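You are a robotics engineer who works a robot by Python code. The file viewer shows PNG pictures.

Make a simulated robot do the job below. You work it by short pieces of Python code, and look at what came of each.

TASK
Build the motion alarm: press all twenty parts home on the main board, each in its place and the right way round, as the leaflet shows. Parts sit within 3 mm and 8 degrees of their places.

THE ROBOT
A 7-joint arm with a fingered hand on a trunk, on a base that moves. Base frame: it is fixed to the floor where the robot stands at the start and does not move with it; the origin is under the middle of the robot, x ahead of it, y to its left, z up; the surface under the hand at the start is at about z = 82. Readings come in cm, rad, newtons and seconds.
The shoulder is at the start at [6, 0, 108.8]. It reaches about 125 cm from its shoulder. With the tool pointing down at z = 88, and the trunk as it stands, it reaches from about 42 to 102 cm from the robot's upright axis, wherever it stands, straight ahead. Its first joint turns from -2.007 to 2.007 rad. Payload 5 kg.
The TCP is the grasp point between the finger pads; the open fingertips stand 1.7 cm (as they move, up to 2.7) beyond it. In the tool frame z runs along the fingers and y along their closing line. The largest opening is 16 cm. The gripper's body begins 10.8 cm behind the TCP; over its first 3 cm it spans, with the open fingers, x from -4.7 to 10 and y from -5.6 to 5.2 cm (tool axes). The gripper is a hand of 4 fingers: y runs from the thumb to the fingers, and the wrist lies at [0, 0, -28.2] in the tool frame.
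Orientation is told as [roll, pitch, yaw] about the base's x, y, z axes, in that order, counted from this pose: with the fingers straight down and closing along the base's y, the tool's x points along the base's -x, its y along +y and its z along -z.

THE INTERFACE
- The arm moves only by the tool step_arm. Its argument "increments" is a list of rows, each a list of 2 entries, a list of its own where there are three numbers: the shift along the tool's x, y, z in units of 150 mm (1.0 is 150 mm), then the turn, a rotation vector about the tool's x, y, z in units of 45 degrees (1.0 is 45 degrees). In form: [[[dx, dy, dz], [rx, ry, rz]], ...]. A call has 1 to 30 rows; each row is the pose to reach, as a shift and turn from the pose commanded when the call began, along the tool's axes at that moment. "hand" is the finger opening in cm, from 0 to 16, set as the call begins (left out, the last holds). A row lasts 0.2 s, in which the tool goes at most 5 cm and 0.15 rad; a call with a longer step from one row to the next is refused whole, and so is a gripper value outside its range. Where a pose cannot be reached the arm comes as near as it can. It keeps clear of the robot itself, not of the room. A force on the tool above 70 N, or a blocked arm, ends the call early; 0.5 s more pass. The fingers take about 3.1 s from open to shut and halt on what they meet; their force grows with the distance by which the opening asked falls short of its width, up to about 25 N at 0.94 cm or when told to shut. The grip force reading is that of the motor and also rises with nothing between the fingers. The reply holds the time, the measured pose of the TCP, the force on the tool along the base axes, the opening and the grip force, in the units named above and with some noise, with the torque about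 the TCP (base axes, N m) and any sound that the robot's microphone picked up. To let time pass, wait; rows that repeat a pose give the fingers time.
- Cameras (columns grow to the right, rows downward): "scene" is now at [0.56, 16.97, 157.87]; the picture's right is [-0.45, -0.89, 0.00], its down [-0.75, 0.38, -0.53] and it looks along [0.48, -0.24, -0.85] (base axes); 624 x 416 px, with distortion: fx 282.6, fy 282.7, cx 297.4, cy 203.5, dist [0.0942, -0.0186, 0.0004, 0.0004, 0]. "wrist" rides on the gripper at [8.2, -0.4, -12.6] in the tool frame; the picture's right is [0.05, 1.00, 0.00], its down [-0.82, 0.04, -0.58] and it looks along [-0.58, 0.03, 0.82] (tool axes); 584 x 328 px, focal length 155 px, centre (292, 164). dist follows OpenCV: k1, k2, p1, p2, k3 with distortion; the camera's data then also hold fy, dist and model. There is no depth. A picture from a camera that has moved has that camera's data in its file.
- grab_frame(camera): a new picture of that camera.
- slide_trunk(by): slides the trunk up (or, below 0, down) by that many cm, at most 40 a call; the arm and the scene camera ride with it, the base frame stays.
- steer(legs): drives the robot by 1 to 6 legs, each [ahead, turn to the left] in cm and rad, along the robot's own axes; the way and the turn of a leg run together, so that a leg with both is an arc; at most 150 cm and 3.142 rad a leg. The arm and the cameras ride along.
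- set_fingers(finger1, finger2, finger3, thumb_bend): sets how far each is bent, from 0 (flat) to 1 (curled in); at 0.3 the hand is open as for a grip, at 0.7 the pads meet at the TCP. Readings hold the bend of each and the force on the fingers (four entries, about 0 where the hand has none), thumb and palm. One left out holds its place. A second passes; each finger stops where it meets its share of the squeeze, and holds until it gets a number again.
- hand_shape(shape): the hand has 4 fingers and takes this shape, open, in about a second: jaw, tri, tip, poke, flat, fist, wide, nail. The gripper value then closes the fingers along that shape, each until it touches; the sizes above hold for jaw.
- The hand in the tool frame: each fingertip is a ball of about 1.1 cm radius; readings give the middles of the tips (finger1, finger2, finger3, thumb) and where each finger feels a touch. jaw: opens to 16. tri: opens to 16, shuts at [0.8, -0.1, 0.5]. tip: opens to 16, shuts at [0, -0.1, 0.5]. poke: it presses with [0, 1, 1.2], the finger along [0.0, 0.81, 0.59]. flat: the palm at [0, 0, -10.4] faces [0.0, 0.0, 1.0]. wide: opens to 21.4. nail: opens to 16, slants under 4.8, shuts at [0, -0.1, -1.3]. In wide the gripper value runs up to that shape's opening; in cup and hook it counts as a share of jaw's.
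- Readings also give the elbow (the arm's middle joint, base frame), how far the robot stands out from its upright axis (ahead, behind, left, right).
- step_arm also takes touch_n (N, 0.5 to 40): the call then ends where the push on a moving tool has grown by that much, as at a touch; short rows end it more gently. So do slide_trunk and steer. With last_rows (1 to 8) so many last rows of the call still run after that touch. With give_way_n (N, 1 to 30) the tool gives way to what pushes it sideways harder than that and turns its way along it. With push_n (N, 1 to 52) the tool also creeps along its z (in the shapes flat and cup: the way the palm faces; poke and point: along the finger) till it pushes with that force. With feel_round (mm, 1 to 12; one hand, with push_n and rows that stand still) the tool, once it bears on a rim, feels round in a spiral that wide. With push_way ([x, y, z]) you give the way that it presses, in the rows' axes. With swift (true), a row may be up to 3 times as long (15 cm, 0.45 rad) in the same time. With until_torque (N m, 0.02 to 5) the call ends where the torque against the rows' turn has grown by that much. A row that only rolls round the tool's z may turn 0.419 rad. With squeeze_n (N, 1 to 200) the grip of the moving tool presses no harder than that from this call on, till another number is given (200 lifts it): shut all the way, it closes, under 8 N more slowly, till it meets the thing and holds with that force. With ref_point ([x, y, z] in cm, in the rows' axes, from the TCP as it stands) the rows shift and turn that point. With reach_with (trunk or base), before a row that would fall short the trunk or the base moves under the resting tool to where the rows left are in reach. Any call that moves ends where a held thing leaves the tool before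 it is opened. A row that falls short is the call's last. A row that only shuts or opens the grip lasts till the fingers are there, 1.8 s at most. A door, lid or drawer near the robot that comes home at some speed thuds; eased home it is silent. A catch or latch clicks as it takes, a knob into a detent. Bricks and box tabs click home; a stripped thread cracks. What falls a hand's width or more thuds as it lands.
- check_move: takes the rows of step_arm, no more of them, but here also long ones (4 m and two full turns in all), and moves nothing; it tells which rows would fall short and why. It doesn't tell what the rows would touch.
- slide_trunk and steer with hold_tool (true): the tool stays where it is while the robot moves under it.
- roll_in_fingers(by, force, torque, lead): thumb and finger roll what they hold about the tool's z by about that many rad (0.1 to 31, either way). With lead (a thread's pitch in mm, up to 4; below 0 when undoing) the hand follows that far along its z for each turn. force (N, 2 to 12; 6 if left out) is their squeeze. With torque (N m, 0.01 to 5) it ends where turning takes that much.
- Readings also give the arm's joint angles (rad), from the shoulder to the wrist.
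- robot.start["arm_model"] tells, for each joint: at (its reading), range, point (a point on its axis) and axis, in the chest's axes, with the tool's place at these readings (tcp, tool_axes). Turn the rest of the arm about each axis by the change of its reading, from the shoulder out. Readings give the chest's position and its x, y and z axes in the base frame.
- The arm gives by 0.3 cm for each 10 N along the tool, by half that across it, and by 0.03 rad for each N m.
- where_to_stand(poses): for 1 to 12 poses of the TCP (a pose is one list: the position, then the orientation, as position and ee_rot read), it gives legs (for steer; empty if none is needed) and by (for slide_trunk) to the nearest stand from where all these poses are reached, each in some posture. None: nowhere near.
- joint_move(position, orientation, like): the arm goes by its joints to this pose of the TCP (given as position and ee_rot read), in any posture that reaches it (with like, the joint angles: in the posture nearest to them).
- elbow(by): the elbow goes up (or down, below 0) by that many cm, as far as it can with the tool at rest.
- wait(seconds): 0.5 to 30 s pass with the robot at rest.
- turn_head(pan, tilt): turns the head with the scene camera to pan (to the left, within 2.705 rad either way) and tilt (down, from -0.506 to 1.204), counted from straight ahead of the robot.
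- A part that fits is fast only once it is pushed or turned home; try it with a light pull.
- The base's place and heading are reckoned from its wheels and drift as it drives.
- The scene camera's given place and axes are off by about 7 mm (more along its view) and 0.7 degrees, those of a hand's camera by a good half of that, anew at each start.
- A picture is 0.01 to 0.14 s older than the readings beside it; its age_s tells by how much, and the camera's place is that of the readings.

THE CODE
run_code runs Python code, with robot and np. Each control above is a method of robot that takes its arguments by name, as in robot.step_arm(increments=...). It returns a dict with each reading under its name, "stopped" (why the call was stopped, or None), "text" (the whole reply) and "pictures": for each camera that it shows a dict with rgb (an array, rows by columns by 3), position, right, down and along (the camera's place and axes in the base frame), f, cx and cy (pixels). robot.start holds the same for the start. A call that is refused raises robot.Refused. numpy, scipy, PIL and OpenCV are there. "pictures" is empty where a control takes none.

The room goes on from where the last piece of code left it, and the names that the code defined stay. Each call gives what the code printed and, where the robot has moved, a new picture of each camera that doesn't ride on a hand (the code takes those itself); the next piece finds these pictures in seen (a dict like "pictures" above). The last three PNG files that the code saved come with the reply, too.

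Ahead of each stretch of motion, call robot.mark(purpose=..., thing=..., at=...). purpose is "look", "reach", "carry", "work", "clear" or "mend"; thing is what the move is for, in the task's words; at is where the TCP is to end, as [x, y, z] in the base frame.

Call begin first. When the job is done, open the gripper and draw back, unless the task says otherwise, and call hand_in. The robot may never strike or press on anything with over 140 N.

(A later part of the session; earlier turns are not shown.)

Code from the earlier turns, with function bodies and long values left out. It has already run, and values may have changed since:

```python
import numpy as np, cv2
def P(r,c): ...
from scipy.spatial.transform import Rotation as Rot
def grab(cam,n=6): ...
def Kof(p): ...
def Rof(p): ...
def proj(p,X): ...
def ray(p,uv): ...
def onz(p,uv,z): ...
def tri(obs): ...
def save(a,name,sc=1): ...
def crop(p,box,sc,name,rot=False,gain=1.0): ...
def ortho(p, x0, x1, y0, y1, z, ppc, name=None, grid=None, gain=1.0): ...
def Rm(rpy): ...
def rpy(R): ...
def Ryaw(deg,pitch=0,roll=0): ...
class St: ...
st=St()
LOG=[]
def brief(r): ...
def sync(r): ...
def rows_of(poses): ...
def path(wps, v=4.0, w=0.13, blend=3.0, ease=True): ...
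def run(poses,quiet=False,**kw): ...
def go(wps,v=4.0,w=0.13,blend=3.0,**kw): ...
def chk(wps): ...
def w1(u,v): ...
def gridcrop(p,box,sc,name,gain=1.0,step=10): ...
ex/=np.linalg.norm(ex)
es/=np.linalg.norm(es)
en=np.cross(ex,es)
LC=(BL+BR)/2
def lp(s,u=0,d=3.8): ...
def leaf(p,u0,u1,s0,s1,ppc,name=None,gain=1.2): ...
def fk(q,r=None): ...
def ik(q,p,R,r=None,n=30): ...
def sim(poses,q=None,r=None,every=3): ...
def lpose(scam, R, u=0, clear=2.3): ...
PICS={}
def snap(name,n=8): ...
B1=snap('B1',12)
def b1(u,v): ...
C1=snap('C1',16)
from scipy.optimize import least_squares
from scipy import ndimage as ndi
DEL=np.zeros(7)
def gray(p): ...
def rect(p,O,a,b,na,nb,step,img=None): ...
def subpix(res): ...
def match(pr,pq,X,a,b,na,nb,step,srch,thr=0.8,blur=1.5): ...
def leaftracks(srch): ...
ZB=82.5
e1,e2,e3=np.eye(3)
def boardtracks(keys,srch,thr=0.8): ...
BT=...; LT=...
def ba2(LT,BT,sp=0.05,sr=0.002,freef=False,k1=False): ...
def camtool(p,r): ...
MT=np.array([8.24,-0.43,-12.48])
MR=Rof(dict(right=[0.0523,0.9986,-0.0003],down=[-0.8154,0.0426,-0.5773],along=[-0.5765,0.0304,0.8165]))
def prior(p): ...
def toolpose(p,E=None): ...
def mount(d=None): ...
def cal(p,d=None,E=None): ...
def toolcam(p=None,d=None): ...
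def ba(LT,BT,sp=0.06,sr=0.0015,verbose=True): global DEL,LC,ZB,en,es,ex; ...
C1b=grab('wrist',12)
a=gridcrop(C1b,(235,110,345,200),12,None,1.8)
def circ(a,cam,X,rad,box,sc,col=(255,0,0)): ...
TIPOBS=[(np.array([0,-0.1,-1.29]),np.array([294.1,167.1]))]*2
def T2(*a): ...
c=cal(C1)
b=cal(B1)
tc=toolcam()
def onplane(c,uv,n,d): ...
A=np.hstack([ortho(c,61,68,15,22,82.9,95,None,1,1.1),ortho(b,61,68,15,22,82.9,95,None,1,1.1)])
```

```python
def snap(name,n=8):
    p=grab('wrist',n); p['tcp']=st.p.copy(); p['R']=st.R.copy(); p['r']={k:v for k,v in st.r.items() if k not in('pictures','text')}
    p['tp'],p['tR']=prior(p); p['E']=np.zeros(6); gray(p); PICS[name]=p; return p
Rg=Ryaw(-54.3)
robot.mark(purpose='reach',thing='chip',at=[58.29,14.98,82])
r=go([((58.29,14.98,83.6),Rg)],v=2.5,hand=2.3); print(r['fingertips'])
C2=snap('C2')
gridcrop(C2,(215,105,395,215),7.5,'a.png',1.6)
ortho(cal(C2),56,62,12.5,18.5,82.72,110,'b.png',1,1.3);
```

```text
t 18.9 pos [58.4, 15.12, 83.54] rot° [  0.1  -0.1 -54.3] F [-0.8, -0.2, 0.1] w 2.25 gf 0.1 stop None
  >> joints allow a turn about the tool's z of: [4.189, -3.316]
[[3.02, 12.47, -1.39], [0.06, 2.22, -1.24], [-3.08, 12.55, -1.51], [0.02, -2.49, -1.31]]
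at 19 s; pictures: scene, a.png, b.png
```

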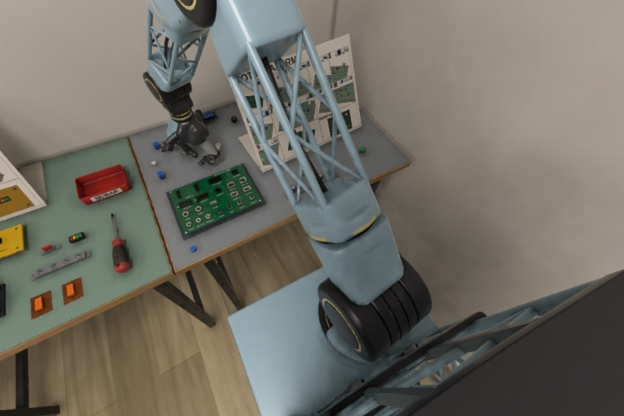

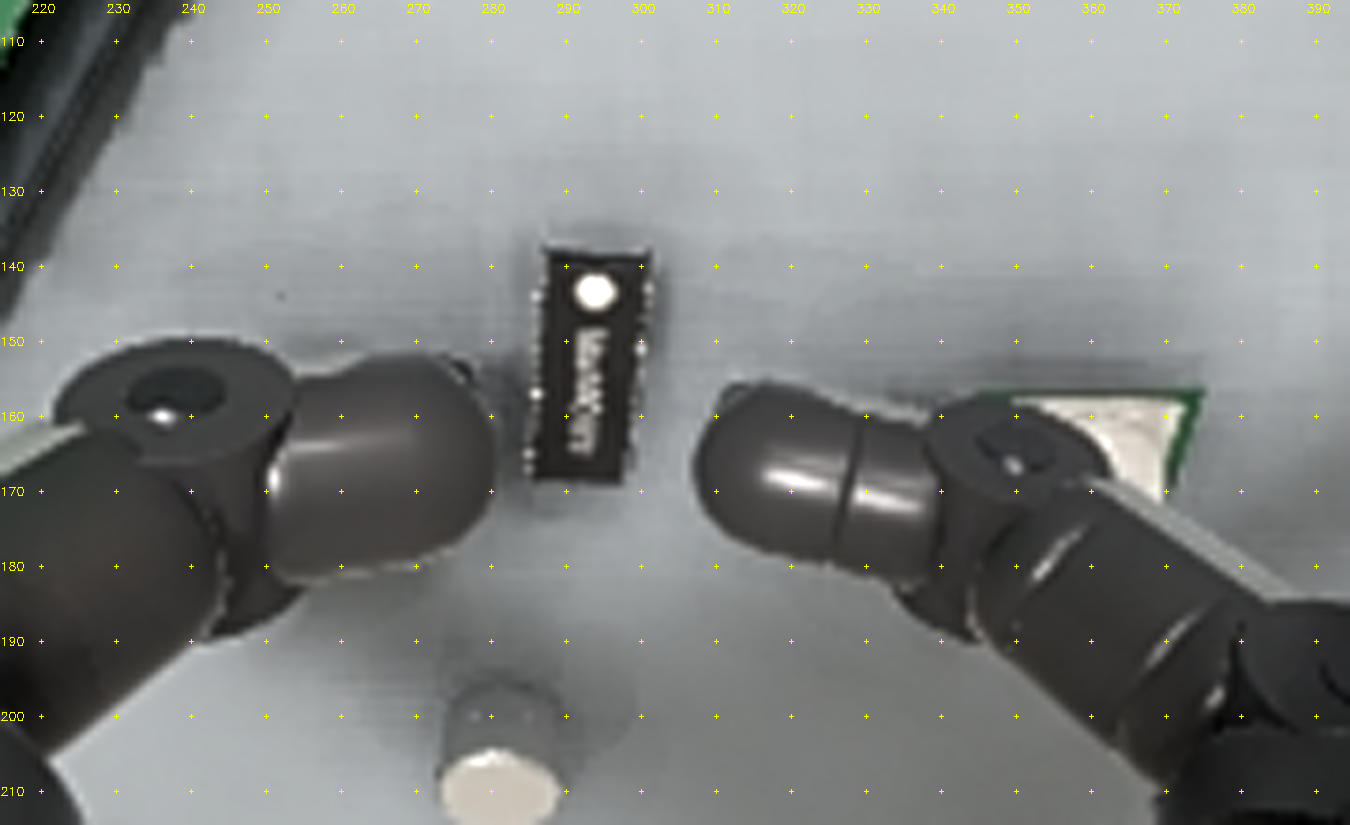

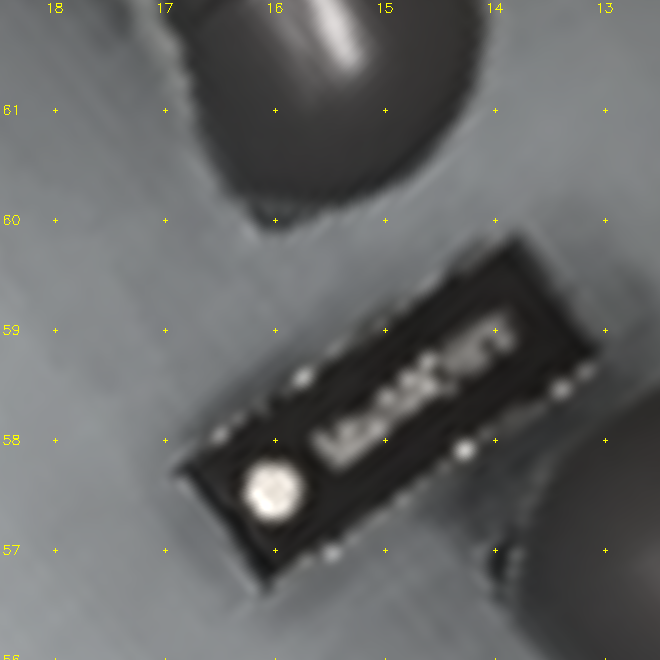

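```python
p=st.p-0.1*Rg[:,1]
r=run([(np.r_[p[:2],z],Rg) for z in (83.1,82.7,82.4,82.2,82.0,81.85,81.7,81.55,81.4)],touch_n=2); print(r['text'])
C3=snap('C3')
gridcrop(C3,(215,105,395,215),7.5,'a.png',1.6);
```

```text
t 21.0 pos [58.33, 14.93, 81.88] rot° [  0.2  -0.1 -54.3] F [-0.6, -0.5, 1.8] w 2.31 gf 0.1 stop stopped in row 8: the force on the tool changed by as much as was asked; the commanded pose now lies on the row's line, as far along as the tool got
  >> touch: [-, -, -, [0.05, -2.42, -0.15]]
  >> joints allow a turn about the tool's z of: [4.189, -3.316]
  >> stopped in row 8: the force on the tool changed by as much as was asked; the commanded pose now lies on the row's line, as far along as the tool got
clock: 21.0
position: [58.33, 14.93, 81.88]
ee_rot: [0.003, -0.001, -0.947]
ft_force: [-0.6, -0.5, 1.8]
ft_torque: [0.01, 0.01, 0.05]
gripper_width: 2.31
grasp_force: 0.1
shape: nail
bend: [0.02, 0.7, 0.01, 0.55]
finger forces: [0.0, 0.2, 0.1, 0.1, 1.5, 0.0]
fingertips: [[2.97, 12.47, -1.43], [0.06, 2.22, -1.24], [-3.08, 12.43, -1.37], [0.0, -2.42, -1.38]]
touch: [-, -, -, [0.05, -2.42, -0.15]]
joint angles: [-0.138, 0.728, 0.119, 1.745, -0.127, 0.674, -0.302]
elbow: [27.35, 5.47, 143.28]
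joints allow a turn about the tool's z of: [4.189, -3.316]
trunk travel left (down, up): [-44.3, 54.7]
robot x, y, heading: [-14.66, -0.41, -0.003]
stands out: [86.4, 31.0, 35.0, 35.0]
chest position: [-14.5, 0.05, 108.84]
chest axes: [[1.0, -0.0043, 0.0], [0.0043, 1.0, -0.0001], [0.0, 0.0001, 1.0]]
head pan, tilt: [-0.471, 1.007]
stopped in row 8: the force on the tool changed by as much as was asked; the commanded pose now lies on the row's line, as far along as the tool got
at 21 s; pictures: scene, a.png
```

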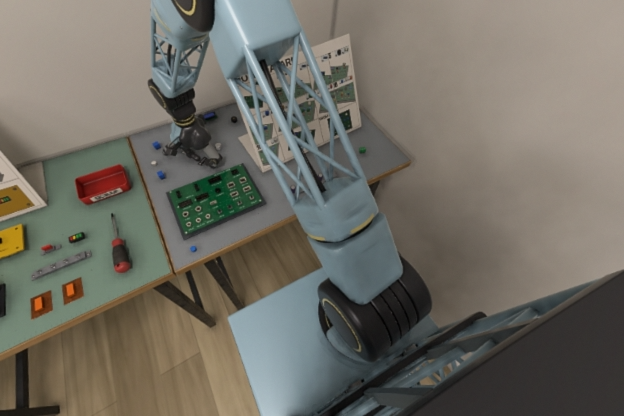

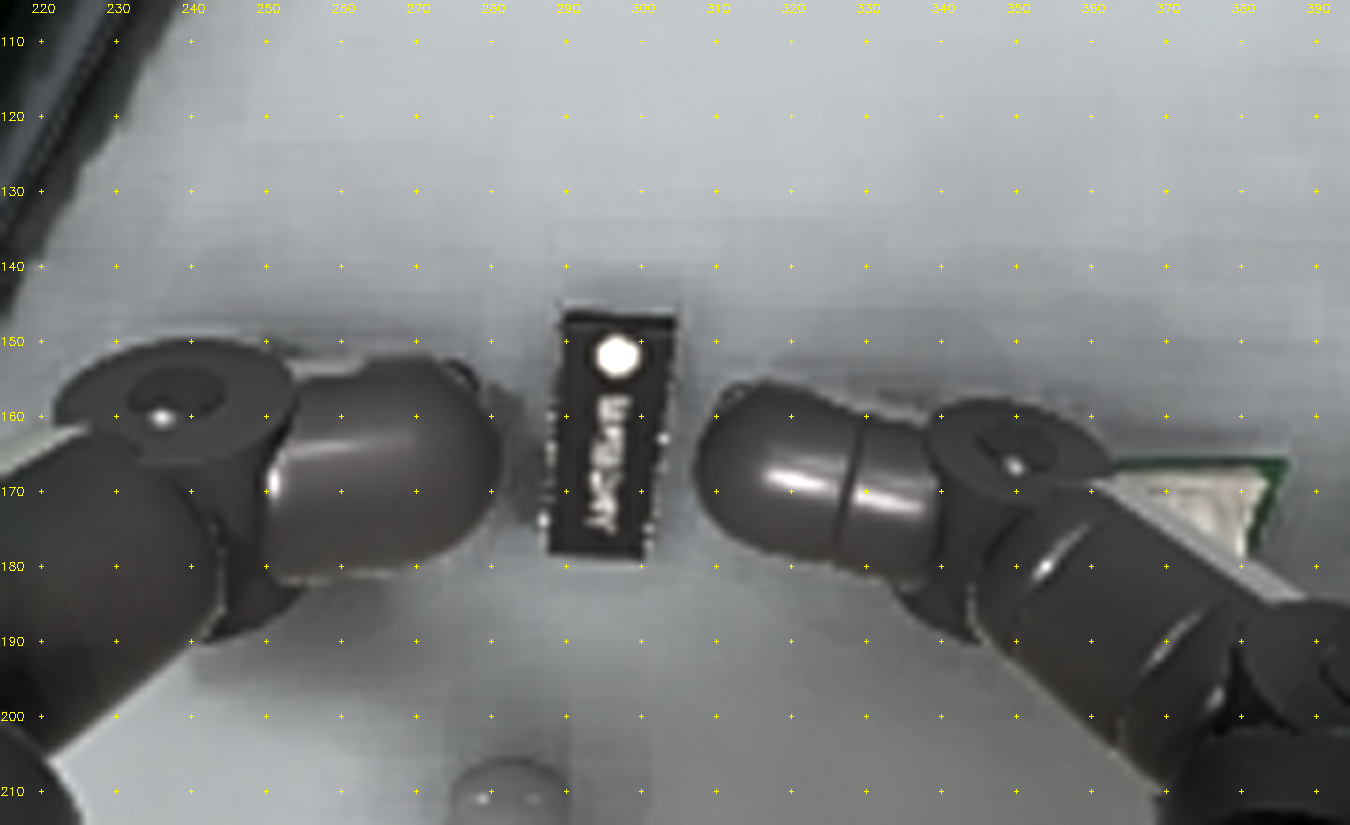

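```python
def rb(r): print('   tips',r['fingertips'][1],r['fingertips'][3],'ff',r['finger forces'],'T',r['ft_torque'])
r=run([(st.p,st.R)]*3,hand=0,squeeze_n=5,push_n=3); rb(r)
C4=snap('C4')
gridcrop(C4,(245,125,345,200),13,'a.png',1.6);
```

```text
t 22.5 pos [58.31, 15.04, 81.9] rot° [  0.7  -0.3 -54.3] F [1.0, 1.0, 4.0] w 0.92 gf 5.3 stop None
  >> mean force: [0.0, -0.18, 2.86]
  >> touch: [[2.98, 11.66, 0.02], [0.08, 0.44, -0.74], [-3.09, 11.65, 0.04], [0.07, -0.89, -0.95]]
  >> joints allow a turn about the tool's z of: [4.189, -3.316]
   tips [0.06, 1.3, -1.18] [0.01, -1.88, -1.43] ff [1.6, 3.5, 2.2, 0.0, 3.5, 0.0] T [0.22, -0.4, 0.0]
at 23 s; pictures: scene, a.png
```

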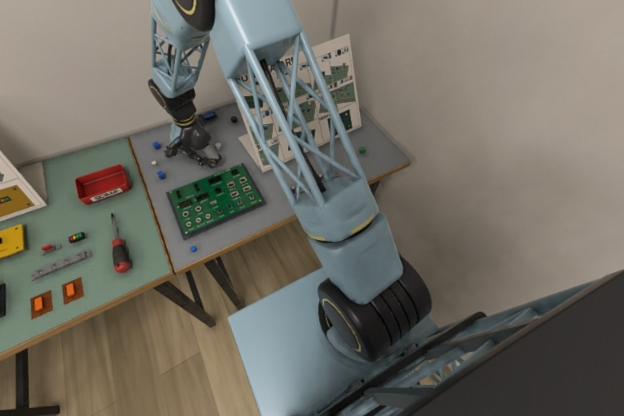

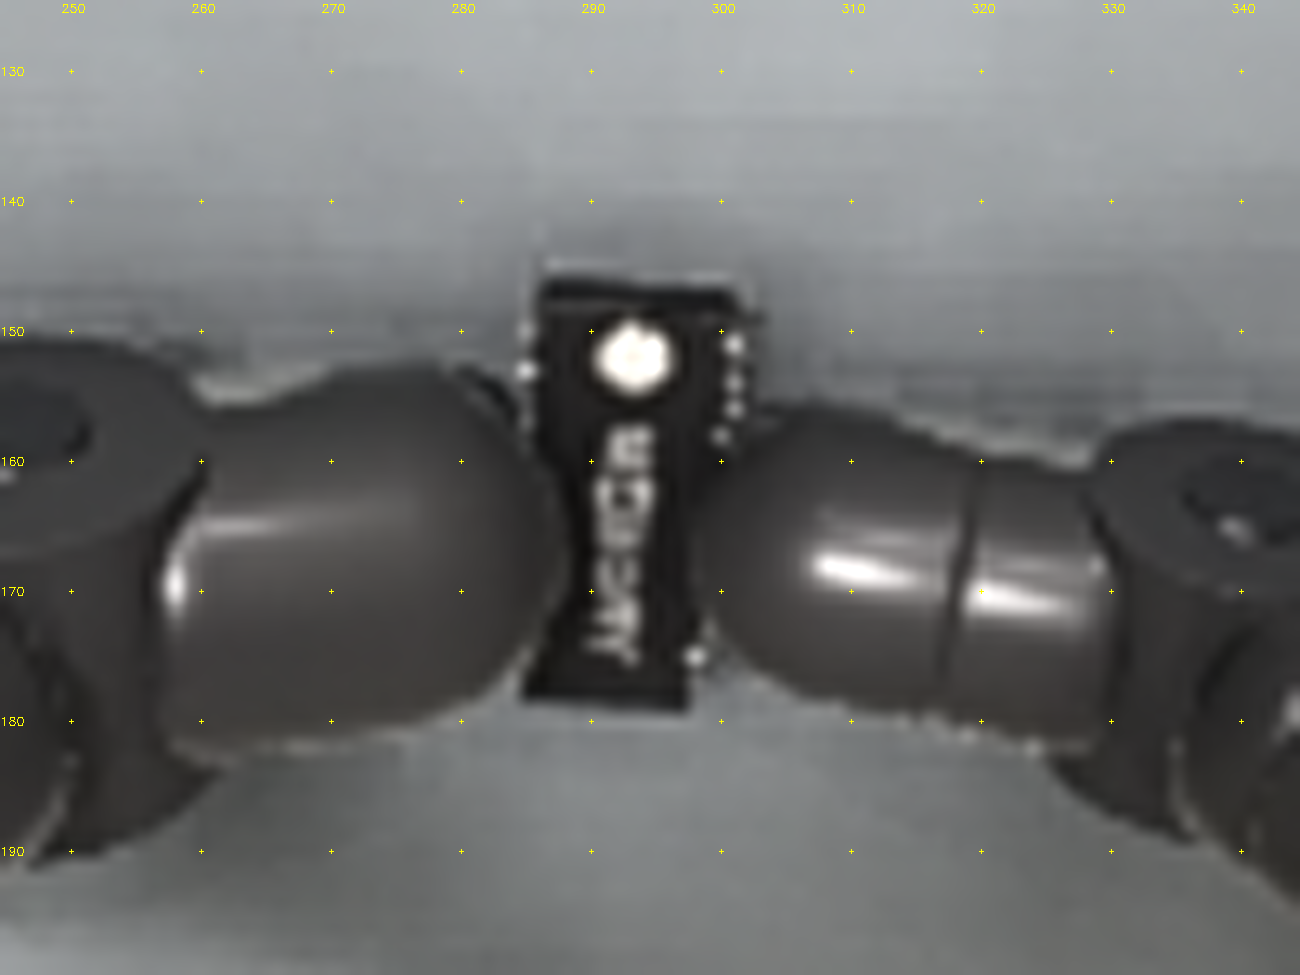

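```python
st.R=Rg.copy() if False else st.R
p0=st.p.copy()
robot.mark(purpose='carry',thing='chip',at=[43.8,25.3,87.5])
lift=[(p0+[0,0,dz],Rg) for dz in (0.3,0.9,1.7,2.6)]
sp,sR=st.p,st.R; st.p,st.R=lift[-1]
rest=path([(p0+[-1,0.7,6],Ryaw(-57)),((43.8,25.3,87.5),Ryaw(-90))],v=3,w=0.1); st.p,st.R=sp,sR
r=run(lift+rest); rb(r)
D1=snap('D1',12)
gridcrop(D1,(245,105,345,200),11,'a.png',1.6);
crop(D1,(0,0,584,328),2.4,'b.png',True,1.1)
ortho(cal(D1),31,53,2,32,ZB,45,'c.png',2,1.2);
```

```text
t 25.6 pos [43.56, 25.18, 87.63] rot° [ -0.9  -0.2 -90. ] F [-0.3, 0.2, -0.7] w 0.75 gf 5.0 stop None
  >> touch: [-, [0.03, 0.45, -0.81], -, [-0.04, -0.85, -0.77]]
  >> joints allow a turn about the tool's z of: [3.491, -4.363]
   tips [0.06, 1.3, -1.18] [0.07, -1.83, -1.4] ff [0.0, 3.6, 0.0, 0.0, 3.5, 0.1] T [-0.02, -0.01, 0.0]
at 26 s; pictures: scene, a.png, b.png, c.png
```

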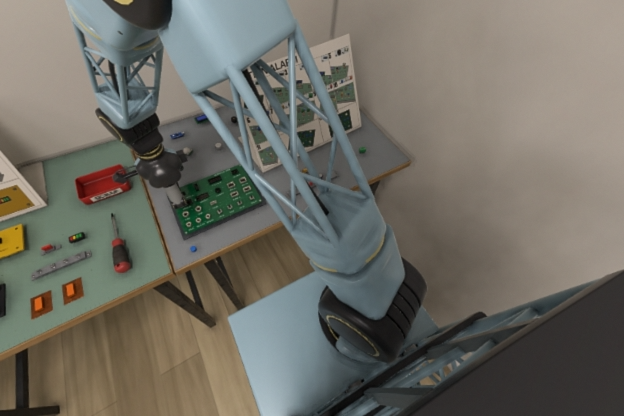

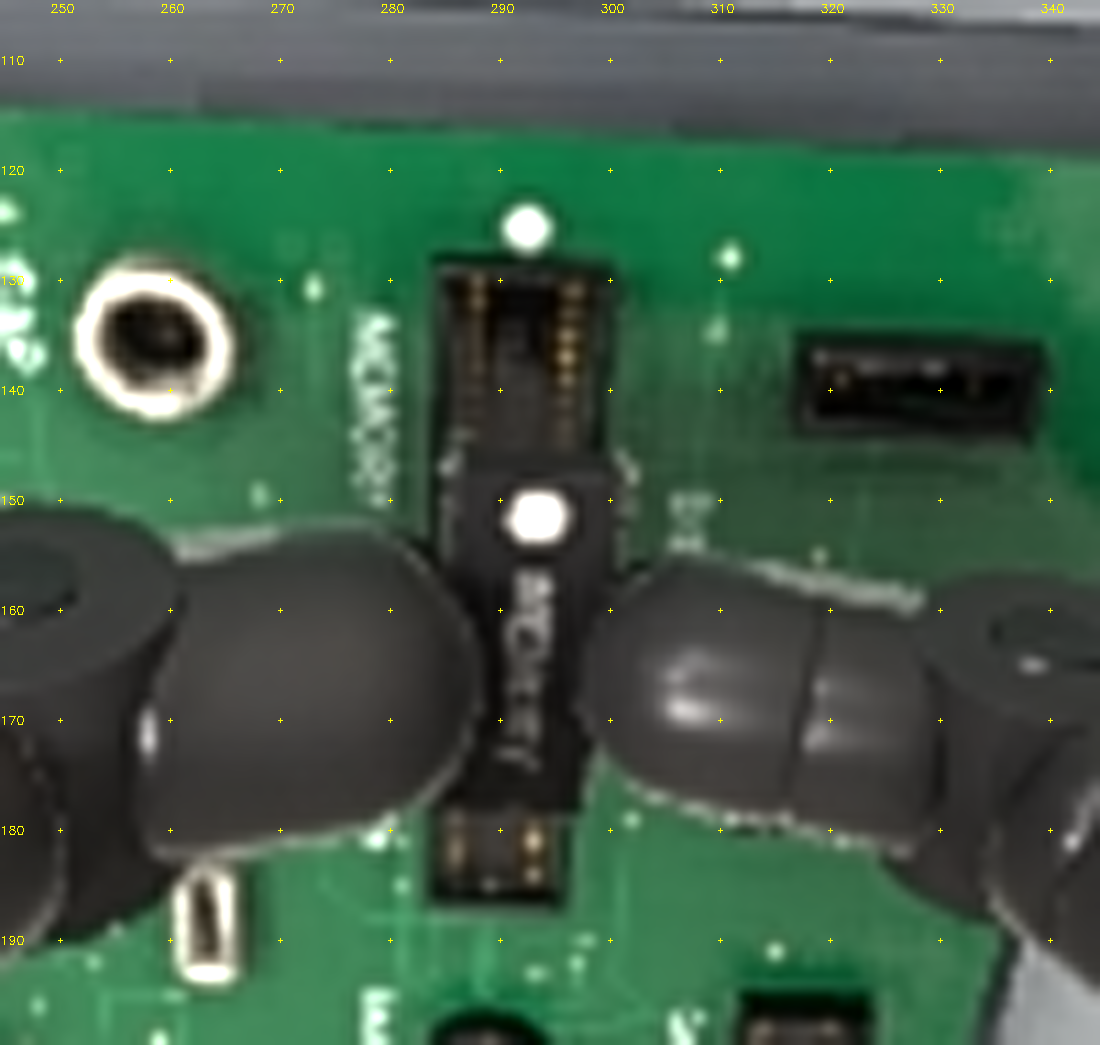

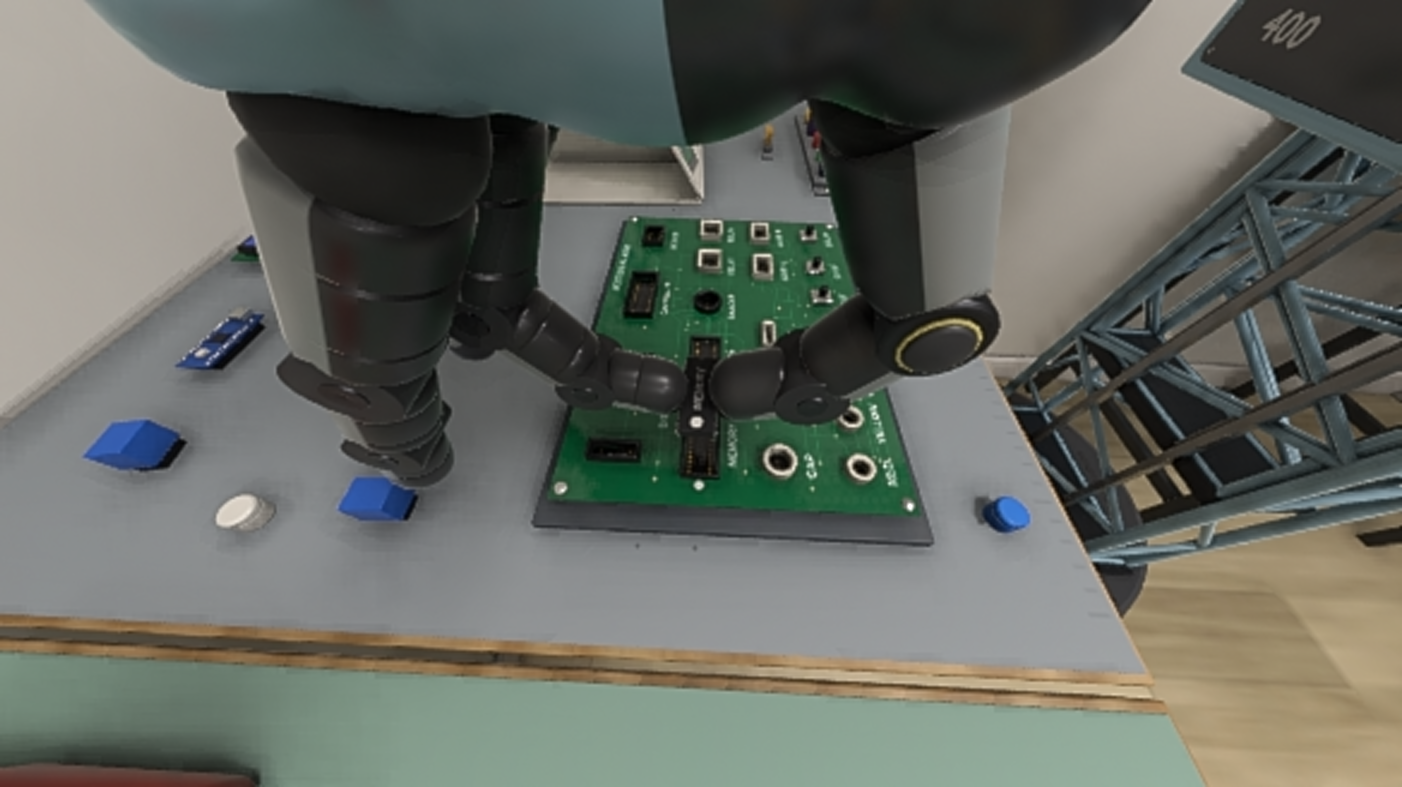

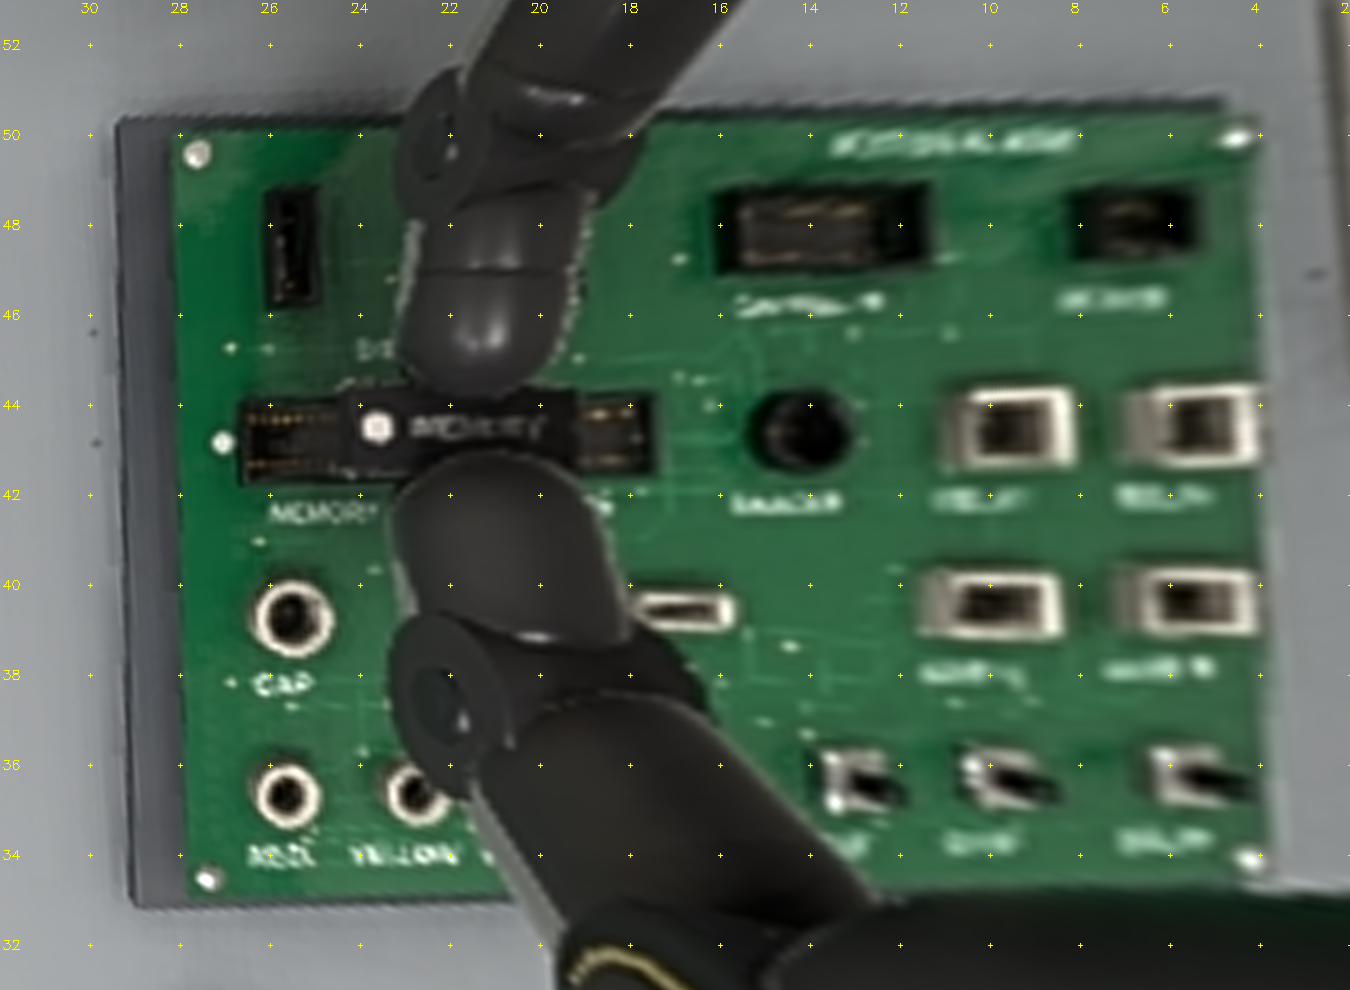

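```python
for sr_ in(12,6):
    BT=boardtracks(['W1','C1','C2','C3','D1'],sr_,0.8); print(len(BT)); rr,X=ba(LT,BT,verbose=sr_==6)
print(np.round(np.linalg.norm(rr['D1'],axis=1),2), toolpose(D1)[0], np.degrees(rpy(toolpose(D1)[1])))
def multi(keys,x0,x1,y0,y1,z,ppc,name,grid=1,gain=1.3,cols=None):
    ims=[ortho(cal(PICS[k]),x0,x1,y0,y1,z,ppc,None,grid,gain) for k in keys]
    cols=cols or len(ims)
    while len(ims)%cols: ims.append(np.zeros_like(ims[0]))
    A=np.vstack([np.hstack(ims[i:i+cols]) for i in range(0,len(ims),cols)]); save(A,name)
multi(['B1','D1'],37.5,49.5,21,28.5,ZB+0.45,90,'a.png',gain=1.8)
multi(['B1','C1'],33,50,3,16.5,ZB+0.7,52,'b.png',gain=1.4)
```

```text
23
22
DEL [-0.     -0.0054  0.0048 -0.3826 -0.0598 -0.3128] ZB 83.614 sd [0.0012 0.001  0.0011 0.0452 0.0428 0.0633 0.0588] mount [  8.45  -0.82 -12.7 ]
  B1 74 0.11 [0.0006 0.0005 0.0001] [-0.02 -0.03  0.  ]
  C1 15 0.09 [-0.0003  0.0005  0.001 ] [0.02 0.   0.03]
  C2 7 0.11 [ 0.0004  0.0002 -0.0003] [-0.    0.04  0.02]
  C3 6 0.05 [ 0.0002 -0.0005 -0.0004] [-0.05  0.01 -0.06]
  D1 16 0.13 [ 0.0004 -0.     -0.001 ] [ 0.06 -0.04 -0.01]
  L1 26 0.08 [-0.0009 -0.0009 -0.0004] [ 0.03 -0.05  0.08]
  L2 57 0.1 [ 0.0009 -0.0005  0.    ] [-0.06 -0.03 -0.02]
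  L3 63 0.11 [-0.0002  0.0002 -0.0004] [-0.02  0.05 -0.03]
  W1 101 0.12 [ 0.0002 -0.0002  0.0014] [ 0.05  0.04 -0.01]
[0.38 0.08 0.28 0.18 0.25 0.1  0.2  0.13 0.1  0.07 0.05 0.19 0.02 0.13
 0.11 0.26] [43.60278582 25.14705949 87.63682162] [ -0.90507286  -0.20603798 -89.9726346 ]
at 26 s; pictures: a.png, b.png
```

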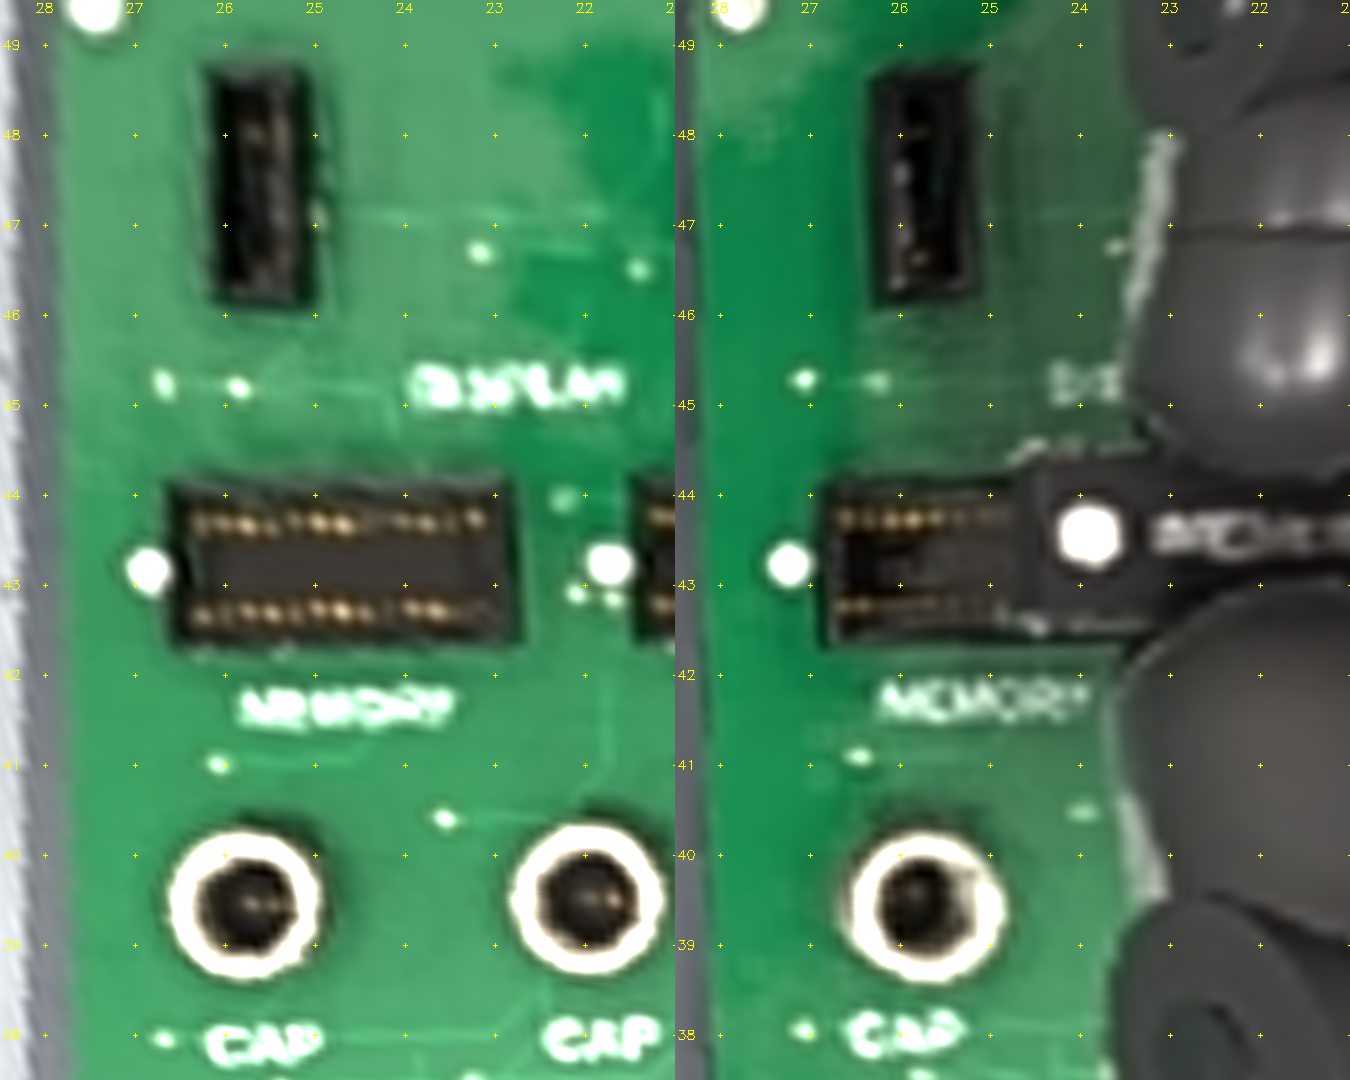

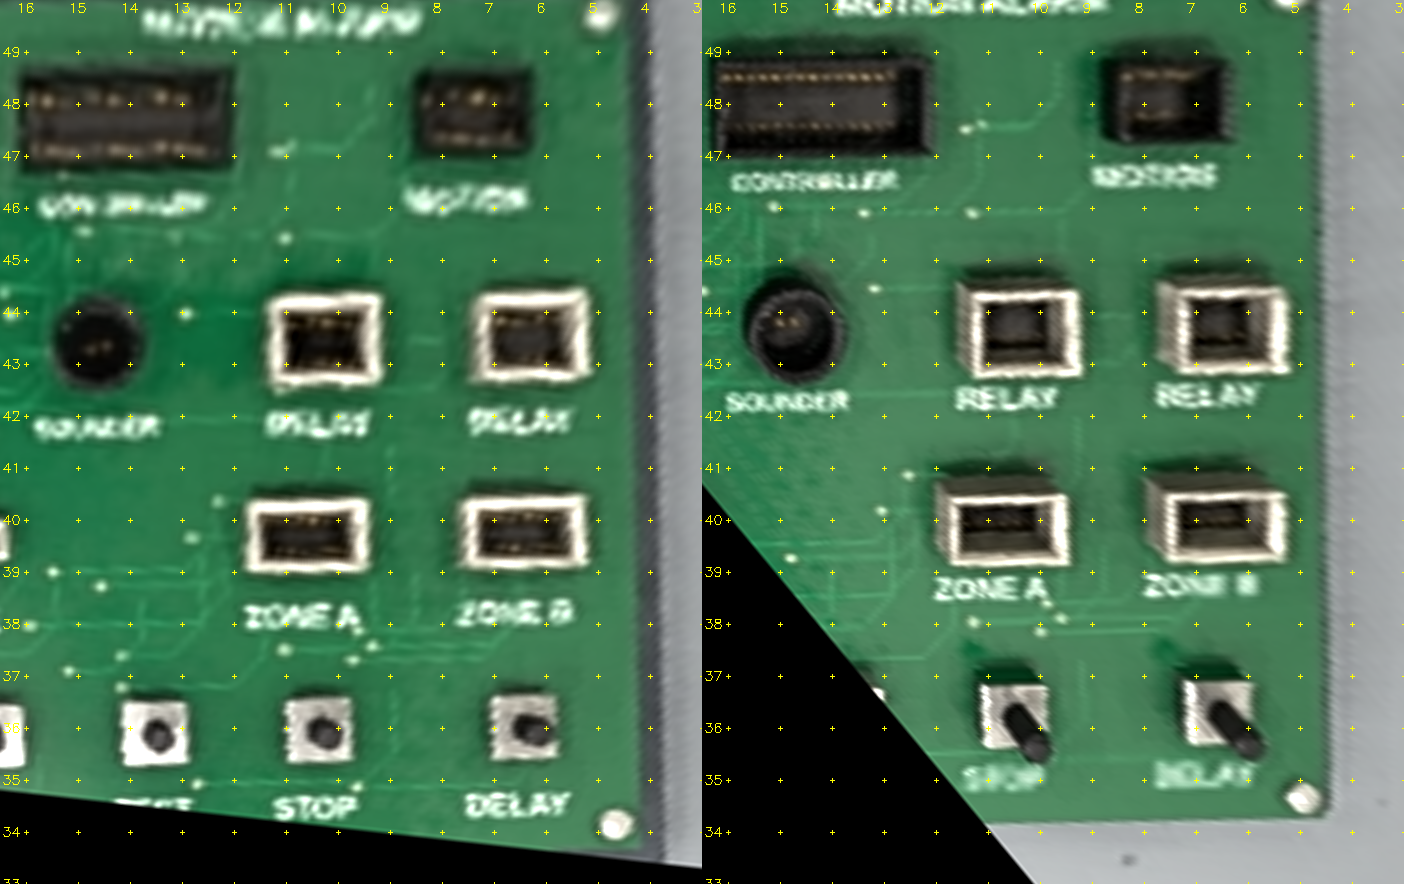

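```python
from scipy.optimize import minimize
def Rz(d): return Rot.from_euler('z',d,degrees=True).as_matrix()
def edges(shape,cam):
    # shape: ('box',O,R,lx,ly,z0,z1) or ('cyl',O,R,r,z0,z1) or ('rect',O,R,lx,ly,z) or ('circ',O,R,r,z); gives points and tangents
    k,O,R=shape[:3]; c=R.T@(cam['position']-O); P=[];Tn=[]
    def seg(a,b,st_=0.08,m=0.08):
        a=np.array(a,float);b=np.array(b,float);L=np.linalg.norm(b-a)
        if L<2*m+0.02: return
        n=max(2,int((L-2*m)/st_)); t=np.linspace(m/L,1-m/L,n)[:,None]; P.append(a+(b-a)*t); Tn.append(np.tile((b-a)/L,(n,1)))
    def arc(r,z,a0,a1):
        t=np.linspace(a0,a1,max(4,int(r*(a1-a0)/0.08))); P.append(np.c_[r*np.cos(t),r*np.sin(t),0*t+z]); Tn.append(np.c_[-np.sin(t),np.cos(t),0*t])
    if k in('box','rect'):
        hx,hy=shape[3]/2,shape[4]/2; z1=shape[-1]; cs=[(hx,-hy),(hx,hy),(-hx,hy),(-hx,-hy)]; vis=[c[0]>hx,c[1]>hy,c[0]<-hx,c[1]<-hy]
        for i in range(4):
            a,b=cs[i],cs[(i+1)%4]; seg((*a,z1),(*b,z1))
            if k=='box':
                if vis[i]: seg((*a,shape[5]),(*b,shape[5]))
                if vis[i]!=vis[i-1]: seg((*a,shape[5]),(*a,z1))
    else:
        r=shape[3]; z1=shape[-1]; arc(r,z1,0,2*np.pi-0.05); d=np.hypot(c[0],c[1])
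        if k=='cyl' and d>r:
            a=np.arctan2(c[1],c[0]); b=np.arccos(r/d); arc(r,shape[4],a-b,a+b)
            for t in(a-b,a+b): seg((r*np.cos(t),r*np.sin(t),shape[4]),(r*np.cos(t),r*np.sin(t),z1))
    return O+np.vstack(P)@R.T, np.vstack(Tn)@R.T
def grads(p):
    if 'G' not in p:
        a=np.sqrt(np.clip(p['rgb'],0,255)/255+0.01)
        p['G']=[np.dstack([ndi.spline_filter(ndi.gaussian_filter(a[...,c],0.6,order=o),3) for c in range(3)]) for o in((0,1),(1,0))]
    return p['G']
def escore(cam,G,shapes,mask=None):
    PT=[edges(s,cam) for s in shapes]; P=np.vstack([a for a,_ in PT]); Tn=np.vstack([b for _,b in PT])
    uv=proj(cam,P); t=proj(cam,P+Tn*0.01)-uv; t/=np.linalg.norm(t,axis=1)[:,None]+1e-9
    g=0
    for c in range(3):
        gx=ndi.map_coordinates(G[0][...,c],uv[:,::-1].T,order=3,prefilter=False); gy=ndi.map_coordinates(G[1][...,c],uv[:,::-1].T,order=3,prefilter=False)
        g=g+(gx*t[:,1]-gy*t[:,0])**2
    g=np.sqrt(g+1e-5)
    if mask is not None:
        m=mask(uv); return (g*m).sum()/(m.sum()+1e-6)
    return g.mean()
def efit(keys,fn,x0,scale,masks=None,cams=None):
    cams=cams or [cal(PICS[k]) for k in keys]; Gs=[grads(PICS[k]) for k in keys]; x0=np.array(x0,float); scale=np.array(scale,float); fr=scale>0
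    def full(y): x=x0.copy(); x[fr]+=y*scale[fr]; return x
    def f(y): return -sum(escore(c,G,fn(full(y)),masks[i] if masks else None) for i,(c,G) in enumerate(zip(cams,Gs)))/len(cams)+0.0005*(y@y)
    n=fr.sum(); s=minimize(f,np.zeros(n),method='Nelder-Mead',options=dict(initial_simplex=np.r_[np.zeros((1,n)),np.eye(n)*0.7],xatol=0.03,fatol=1e-5,maxfev=500))
    return full(s.x),-s.fun
def view(key,shapes,ctr=None,half=2.2,size=330,gain=1.5,cam=None,label=None):
    p=PICS[key]; cam=cam or cal(p); ctr=shapes[0][1] if ctr is None else np.array(ctr,float)
    uv=proj(cam,ctr)[0]; Z=(ctr-cam['position'])@cam['along']; h=half*cam['f']/Z; sc=size/(2*h)
    M=np.array([[1/sc,0,uv[0]-h],[0,1/sc,uv[1]-h]])
    a=cv2.warpAffine(p['rgb'].astype(np.float32),M,(size,size),flags=cv2.INTER_CUBIC|cv2.WARP_INVERSE_MAP)
    a=np.ascontiguousarray((255*np.clip(a*gain/255,0,1)**0.8).astype(np.uint8))
    for i,s in enumerate(shapes):
        for q in (proj(cam,edges(s,cam)[0])-uv+h)*sc: cv2.circle(a,(int(round(q[0])),int(round(q[1]))),1 if size>400 else 0,[(255,0,0),(0,255,255),(255,255,0),(255,0,255)][i%4],-1)
    cv2.putText(a,label or key,(3,14),0,0.5,(255,255,0),1); return a
def tile(ims,name,cols=4):
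    ims=list(ims)
    while len(ims)%cols and len(ims)>cols: ims.append(np.zeros_like(ims[0]))
    save(np.vstack([np.hstack(ims[i:i+cols]) for i in range(0,len(ims),cols)]),name)
BY=1.0; RB=Rz(BY)
SOCK={ # kind, x,y, sizes, height, views
'chip1':['box',43.23,24.68,1.85,3.95,.35,['B1']],'chip2':['box',43.32,19.5,1.85,3.95,.35,['B1','C1']],
'ctrl':['box',47.75,13.95,1.85,4.05,.55,['B1','C1','D1']],'pir':['box',47.9,7.25,1.55,2.15,.55,['B1','C1','D1']],
'dispL':['box',47.45,25.65,2.6,1.0,.55,['B1','D1']],'dispR':['box',47.6,20.05,2.6,1.0,.55,['B1','C1']],
'buz':['cyl',43.42,14.6,.88,0,.55,['B1','C1','D1']],'rel1':['box',43.48,10.22,1.75,2.15,.55,['B1','C1','D1']],'rel2':['box',43.55,6.2,1.75,2.15,.55,['B1','C1','D1']],
'cap1':['cyl',39.45,25.75,.83,0,.55,['B1','D1']],'cap2':['cyl',39.52,21.97,.83,0,.55,['B1']],'fuse':['box',39.6,17.35,.85,2.0,.5,['B1','D1']],
'ter1':['box',39.72,10.55,1.45,2.35,.55,['B1','C1','D1']],'ter2':['box',39.8,6.3,1.45,2.35,.55,['B1','C1','D1']]}
def sockshape(v):
    k=v[0]; O=np.array([v[1],v[2],ZB]); return [('box',O,RB,v[3],v[4],0,v[5])] if k=='box' else [('cyl',O,RB,v[3],0,v[5])]
ims=[]
for n,v in SOCK.items():
    x,s=efit(v[6],lambda x:sockshape([v[0],*x]),v[1:6],[.06,.06,.06,.06 if v[0]=='box' else 0,.08 if len(v[6])>1 else 0])
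    v[1:6]=x; print(n,np.round(x,2),round(s,3))
    for k in v[6][:2]: ims.append(view(k,sockshape(v),size=230,half=2.4,label=n+' '+k))
tile(ims,'a.png',6)
```

```text
chip1 [43.23 24.73  1.76  3.9   0.35] 0.127
chip2 [43.4  19.6   1.84  3.87  0.3 ] 0.101
ctrl [47.86 14.12  1.84  4.07  0.48] 0.119
pir [47.96  7.31  1.52  2.1   0.48] 0.126
dispL [47.43 25.68  2.56  0.93  0.46] 0.122
dispR [47.56 20.08  2.59  0.89  0.46] 0.107
buz [43.51 14.66  0.81  0.    0.46] 0.151
rel1 [43.52 10.19  1.7   2.1   0.59] 0.241
rel2 [43.57  6.17  1.7   2.16  0.55] 0.216
cap1 [39.44 25.76  0.81  0.    0.56] 0.304
cap2 [39.51 21.98  0.81  0.    0.55] 0.368
fuse [39.59 17.34  0.8   2.    0.58] 0.283
ter1 [39.7  10.51  1.39  2.29  0.56] 0.261
ter2 [39.77  6.31  1.39  2.32  0.56] 0.229
at 26 s; pictures: a.png
```

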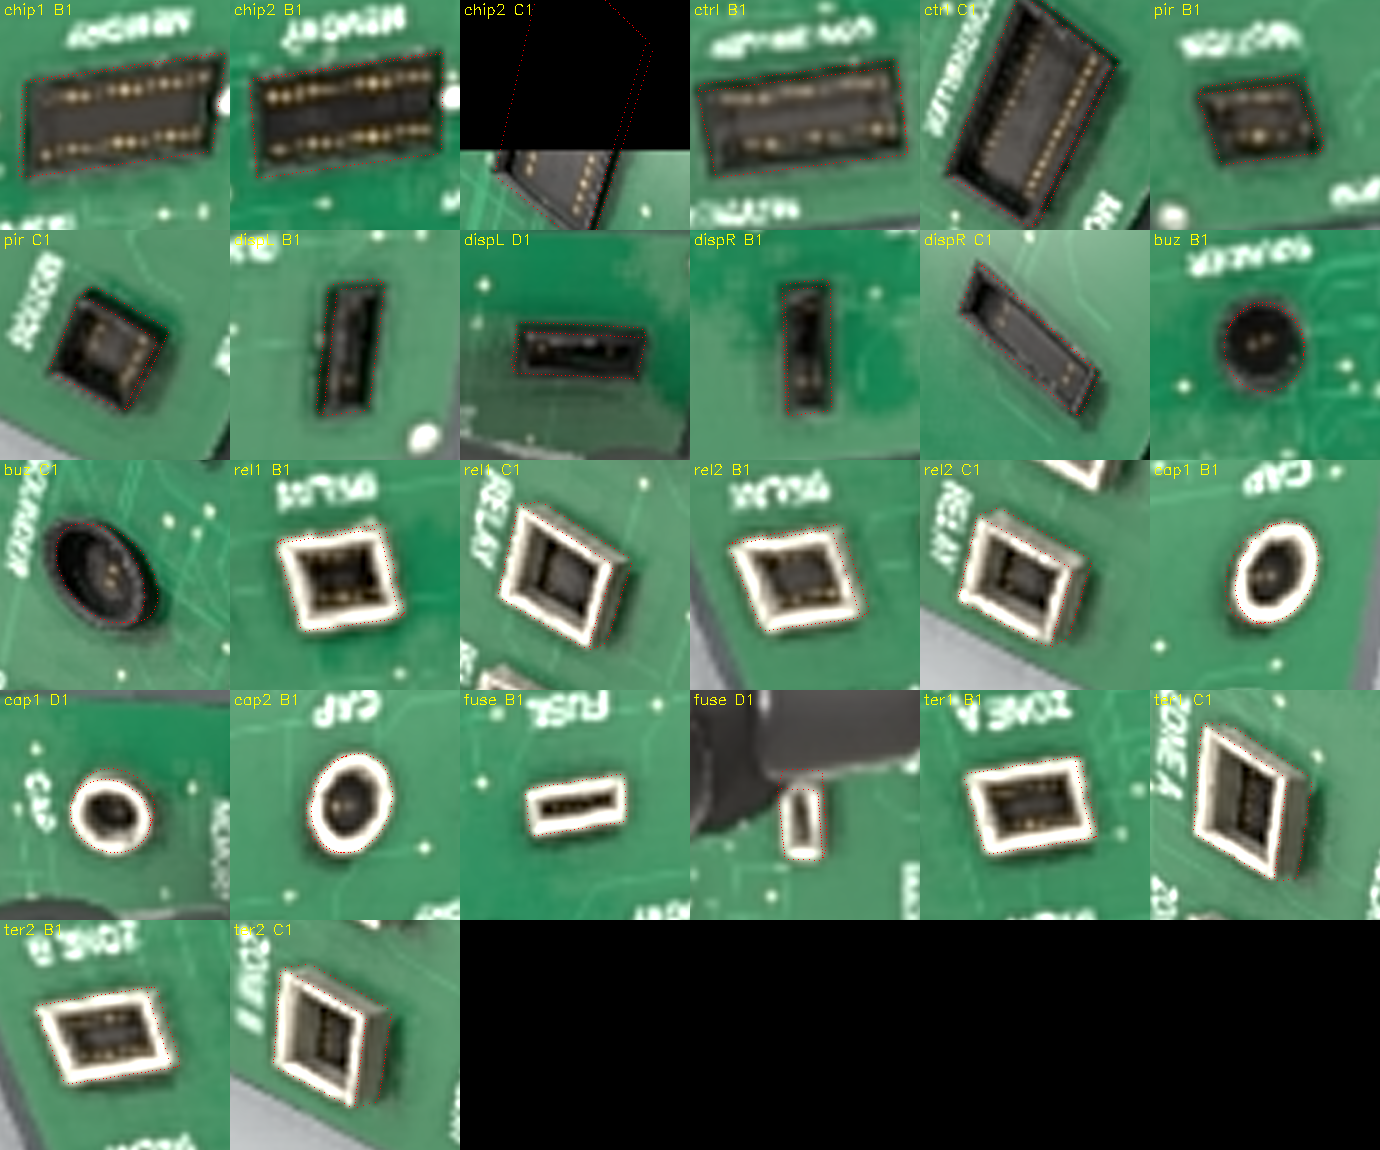

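```python
ZT=82.03
def chipshape(O,R,L=3.6,W=1.3,dd=1.33): return [('rect',O,R,L,W,0),('circ',O+R@[dd,0,0],R,0.27,0)]
x,s=efit(['C1','C2','C3'],lambda x:chipshape(np.array(x[:3]),Rz(x[3]),*x[4:]),[58.29,14.96,82.72,125.7,3.6,1.3,1.33],[.05,.05,.05,1,.05,.05,.03]); print(np.round(x,2),s); CH=x
ims=[view(k,chipshape(np.array(x[:3]),Rz(x[3]),*x[4:]),size=440,half=2.3) for k in('C1','C2','C3')]
# held chip in the tool frame (z up flipped)
F=np.diag([1.,-1,-1])
def heldR(yaw,pitch=0,roll=0): return Rot.from_euler('xyz',[roll,pitch,yaw],degrees=True).as_matrix()@F
tc=toolcam()
for k in('C3','C4','D1'):
    y,s=efit([k],lambda y:chipshape(np.array(y[:3]),heldR(y[3],y[4]),*x[4:]),[0,-0.2 if k!='C3' else 0,-0.83,0,0],[.06,.06,0,1,0],cams=[tc]); print(k,np.round(y,2),s)
    ims.append(view(k,chipshape(np.array(y[:3]),heldR(y[3],y[4]),*x[4:]),size=440,half=2.3,cam=tc,gain=2))
tile(ims,'a.png',3)
multi(['B1'],41.5,45,16.5,28,ZB+0.03,120,'b.png',0.5,1.8)
for k in('C3','C4'): t,R=toolpose(PICS[k]); print(k,R.T@(CH[:3]-t))
```

```text
[ 58.29  15.01  82.72 125.15   3.68   1.3    1.31] 0.22142341198739965
C3 [ 0.06  0.08 -0.83  0.74  0.  ] 0.20658696313754063
C4 [ 0.04 -0.24 -0.83  0.48  0.  ] 0.1625097041479512
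D1 [ 0.07 -0.23 -0.83  0.89  0.  ] 0.11848947556200852
C3 [ 0.08155662  0.07659076 -0.86889322]
C4 [-0.01981167 -0.03167916 -0.84571895]
at 26 s; pictures: a.png, b.png
```

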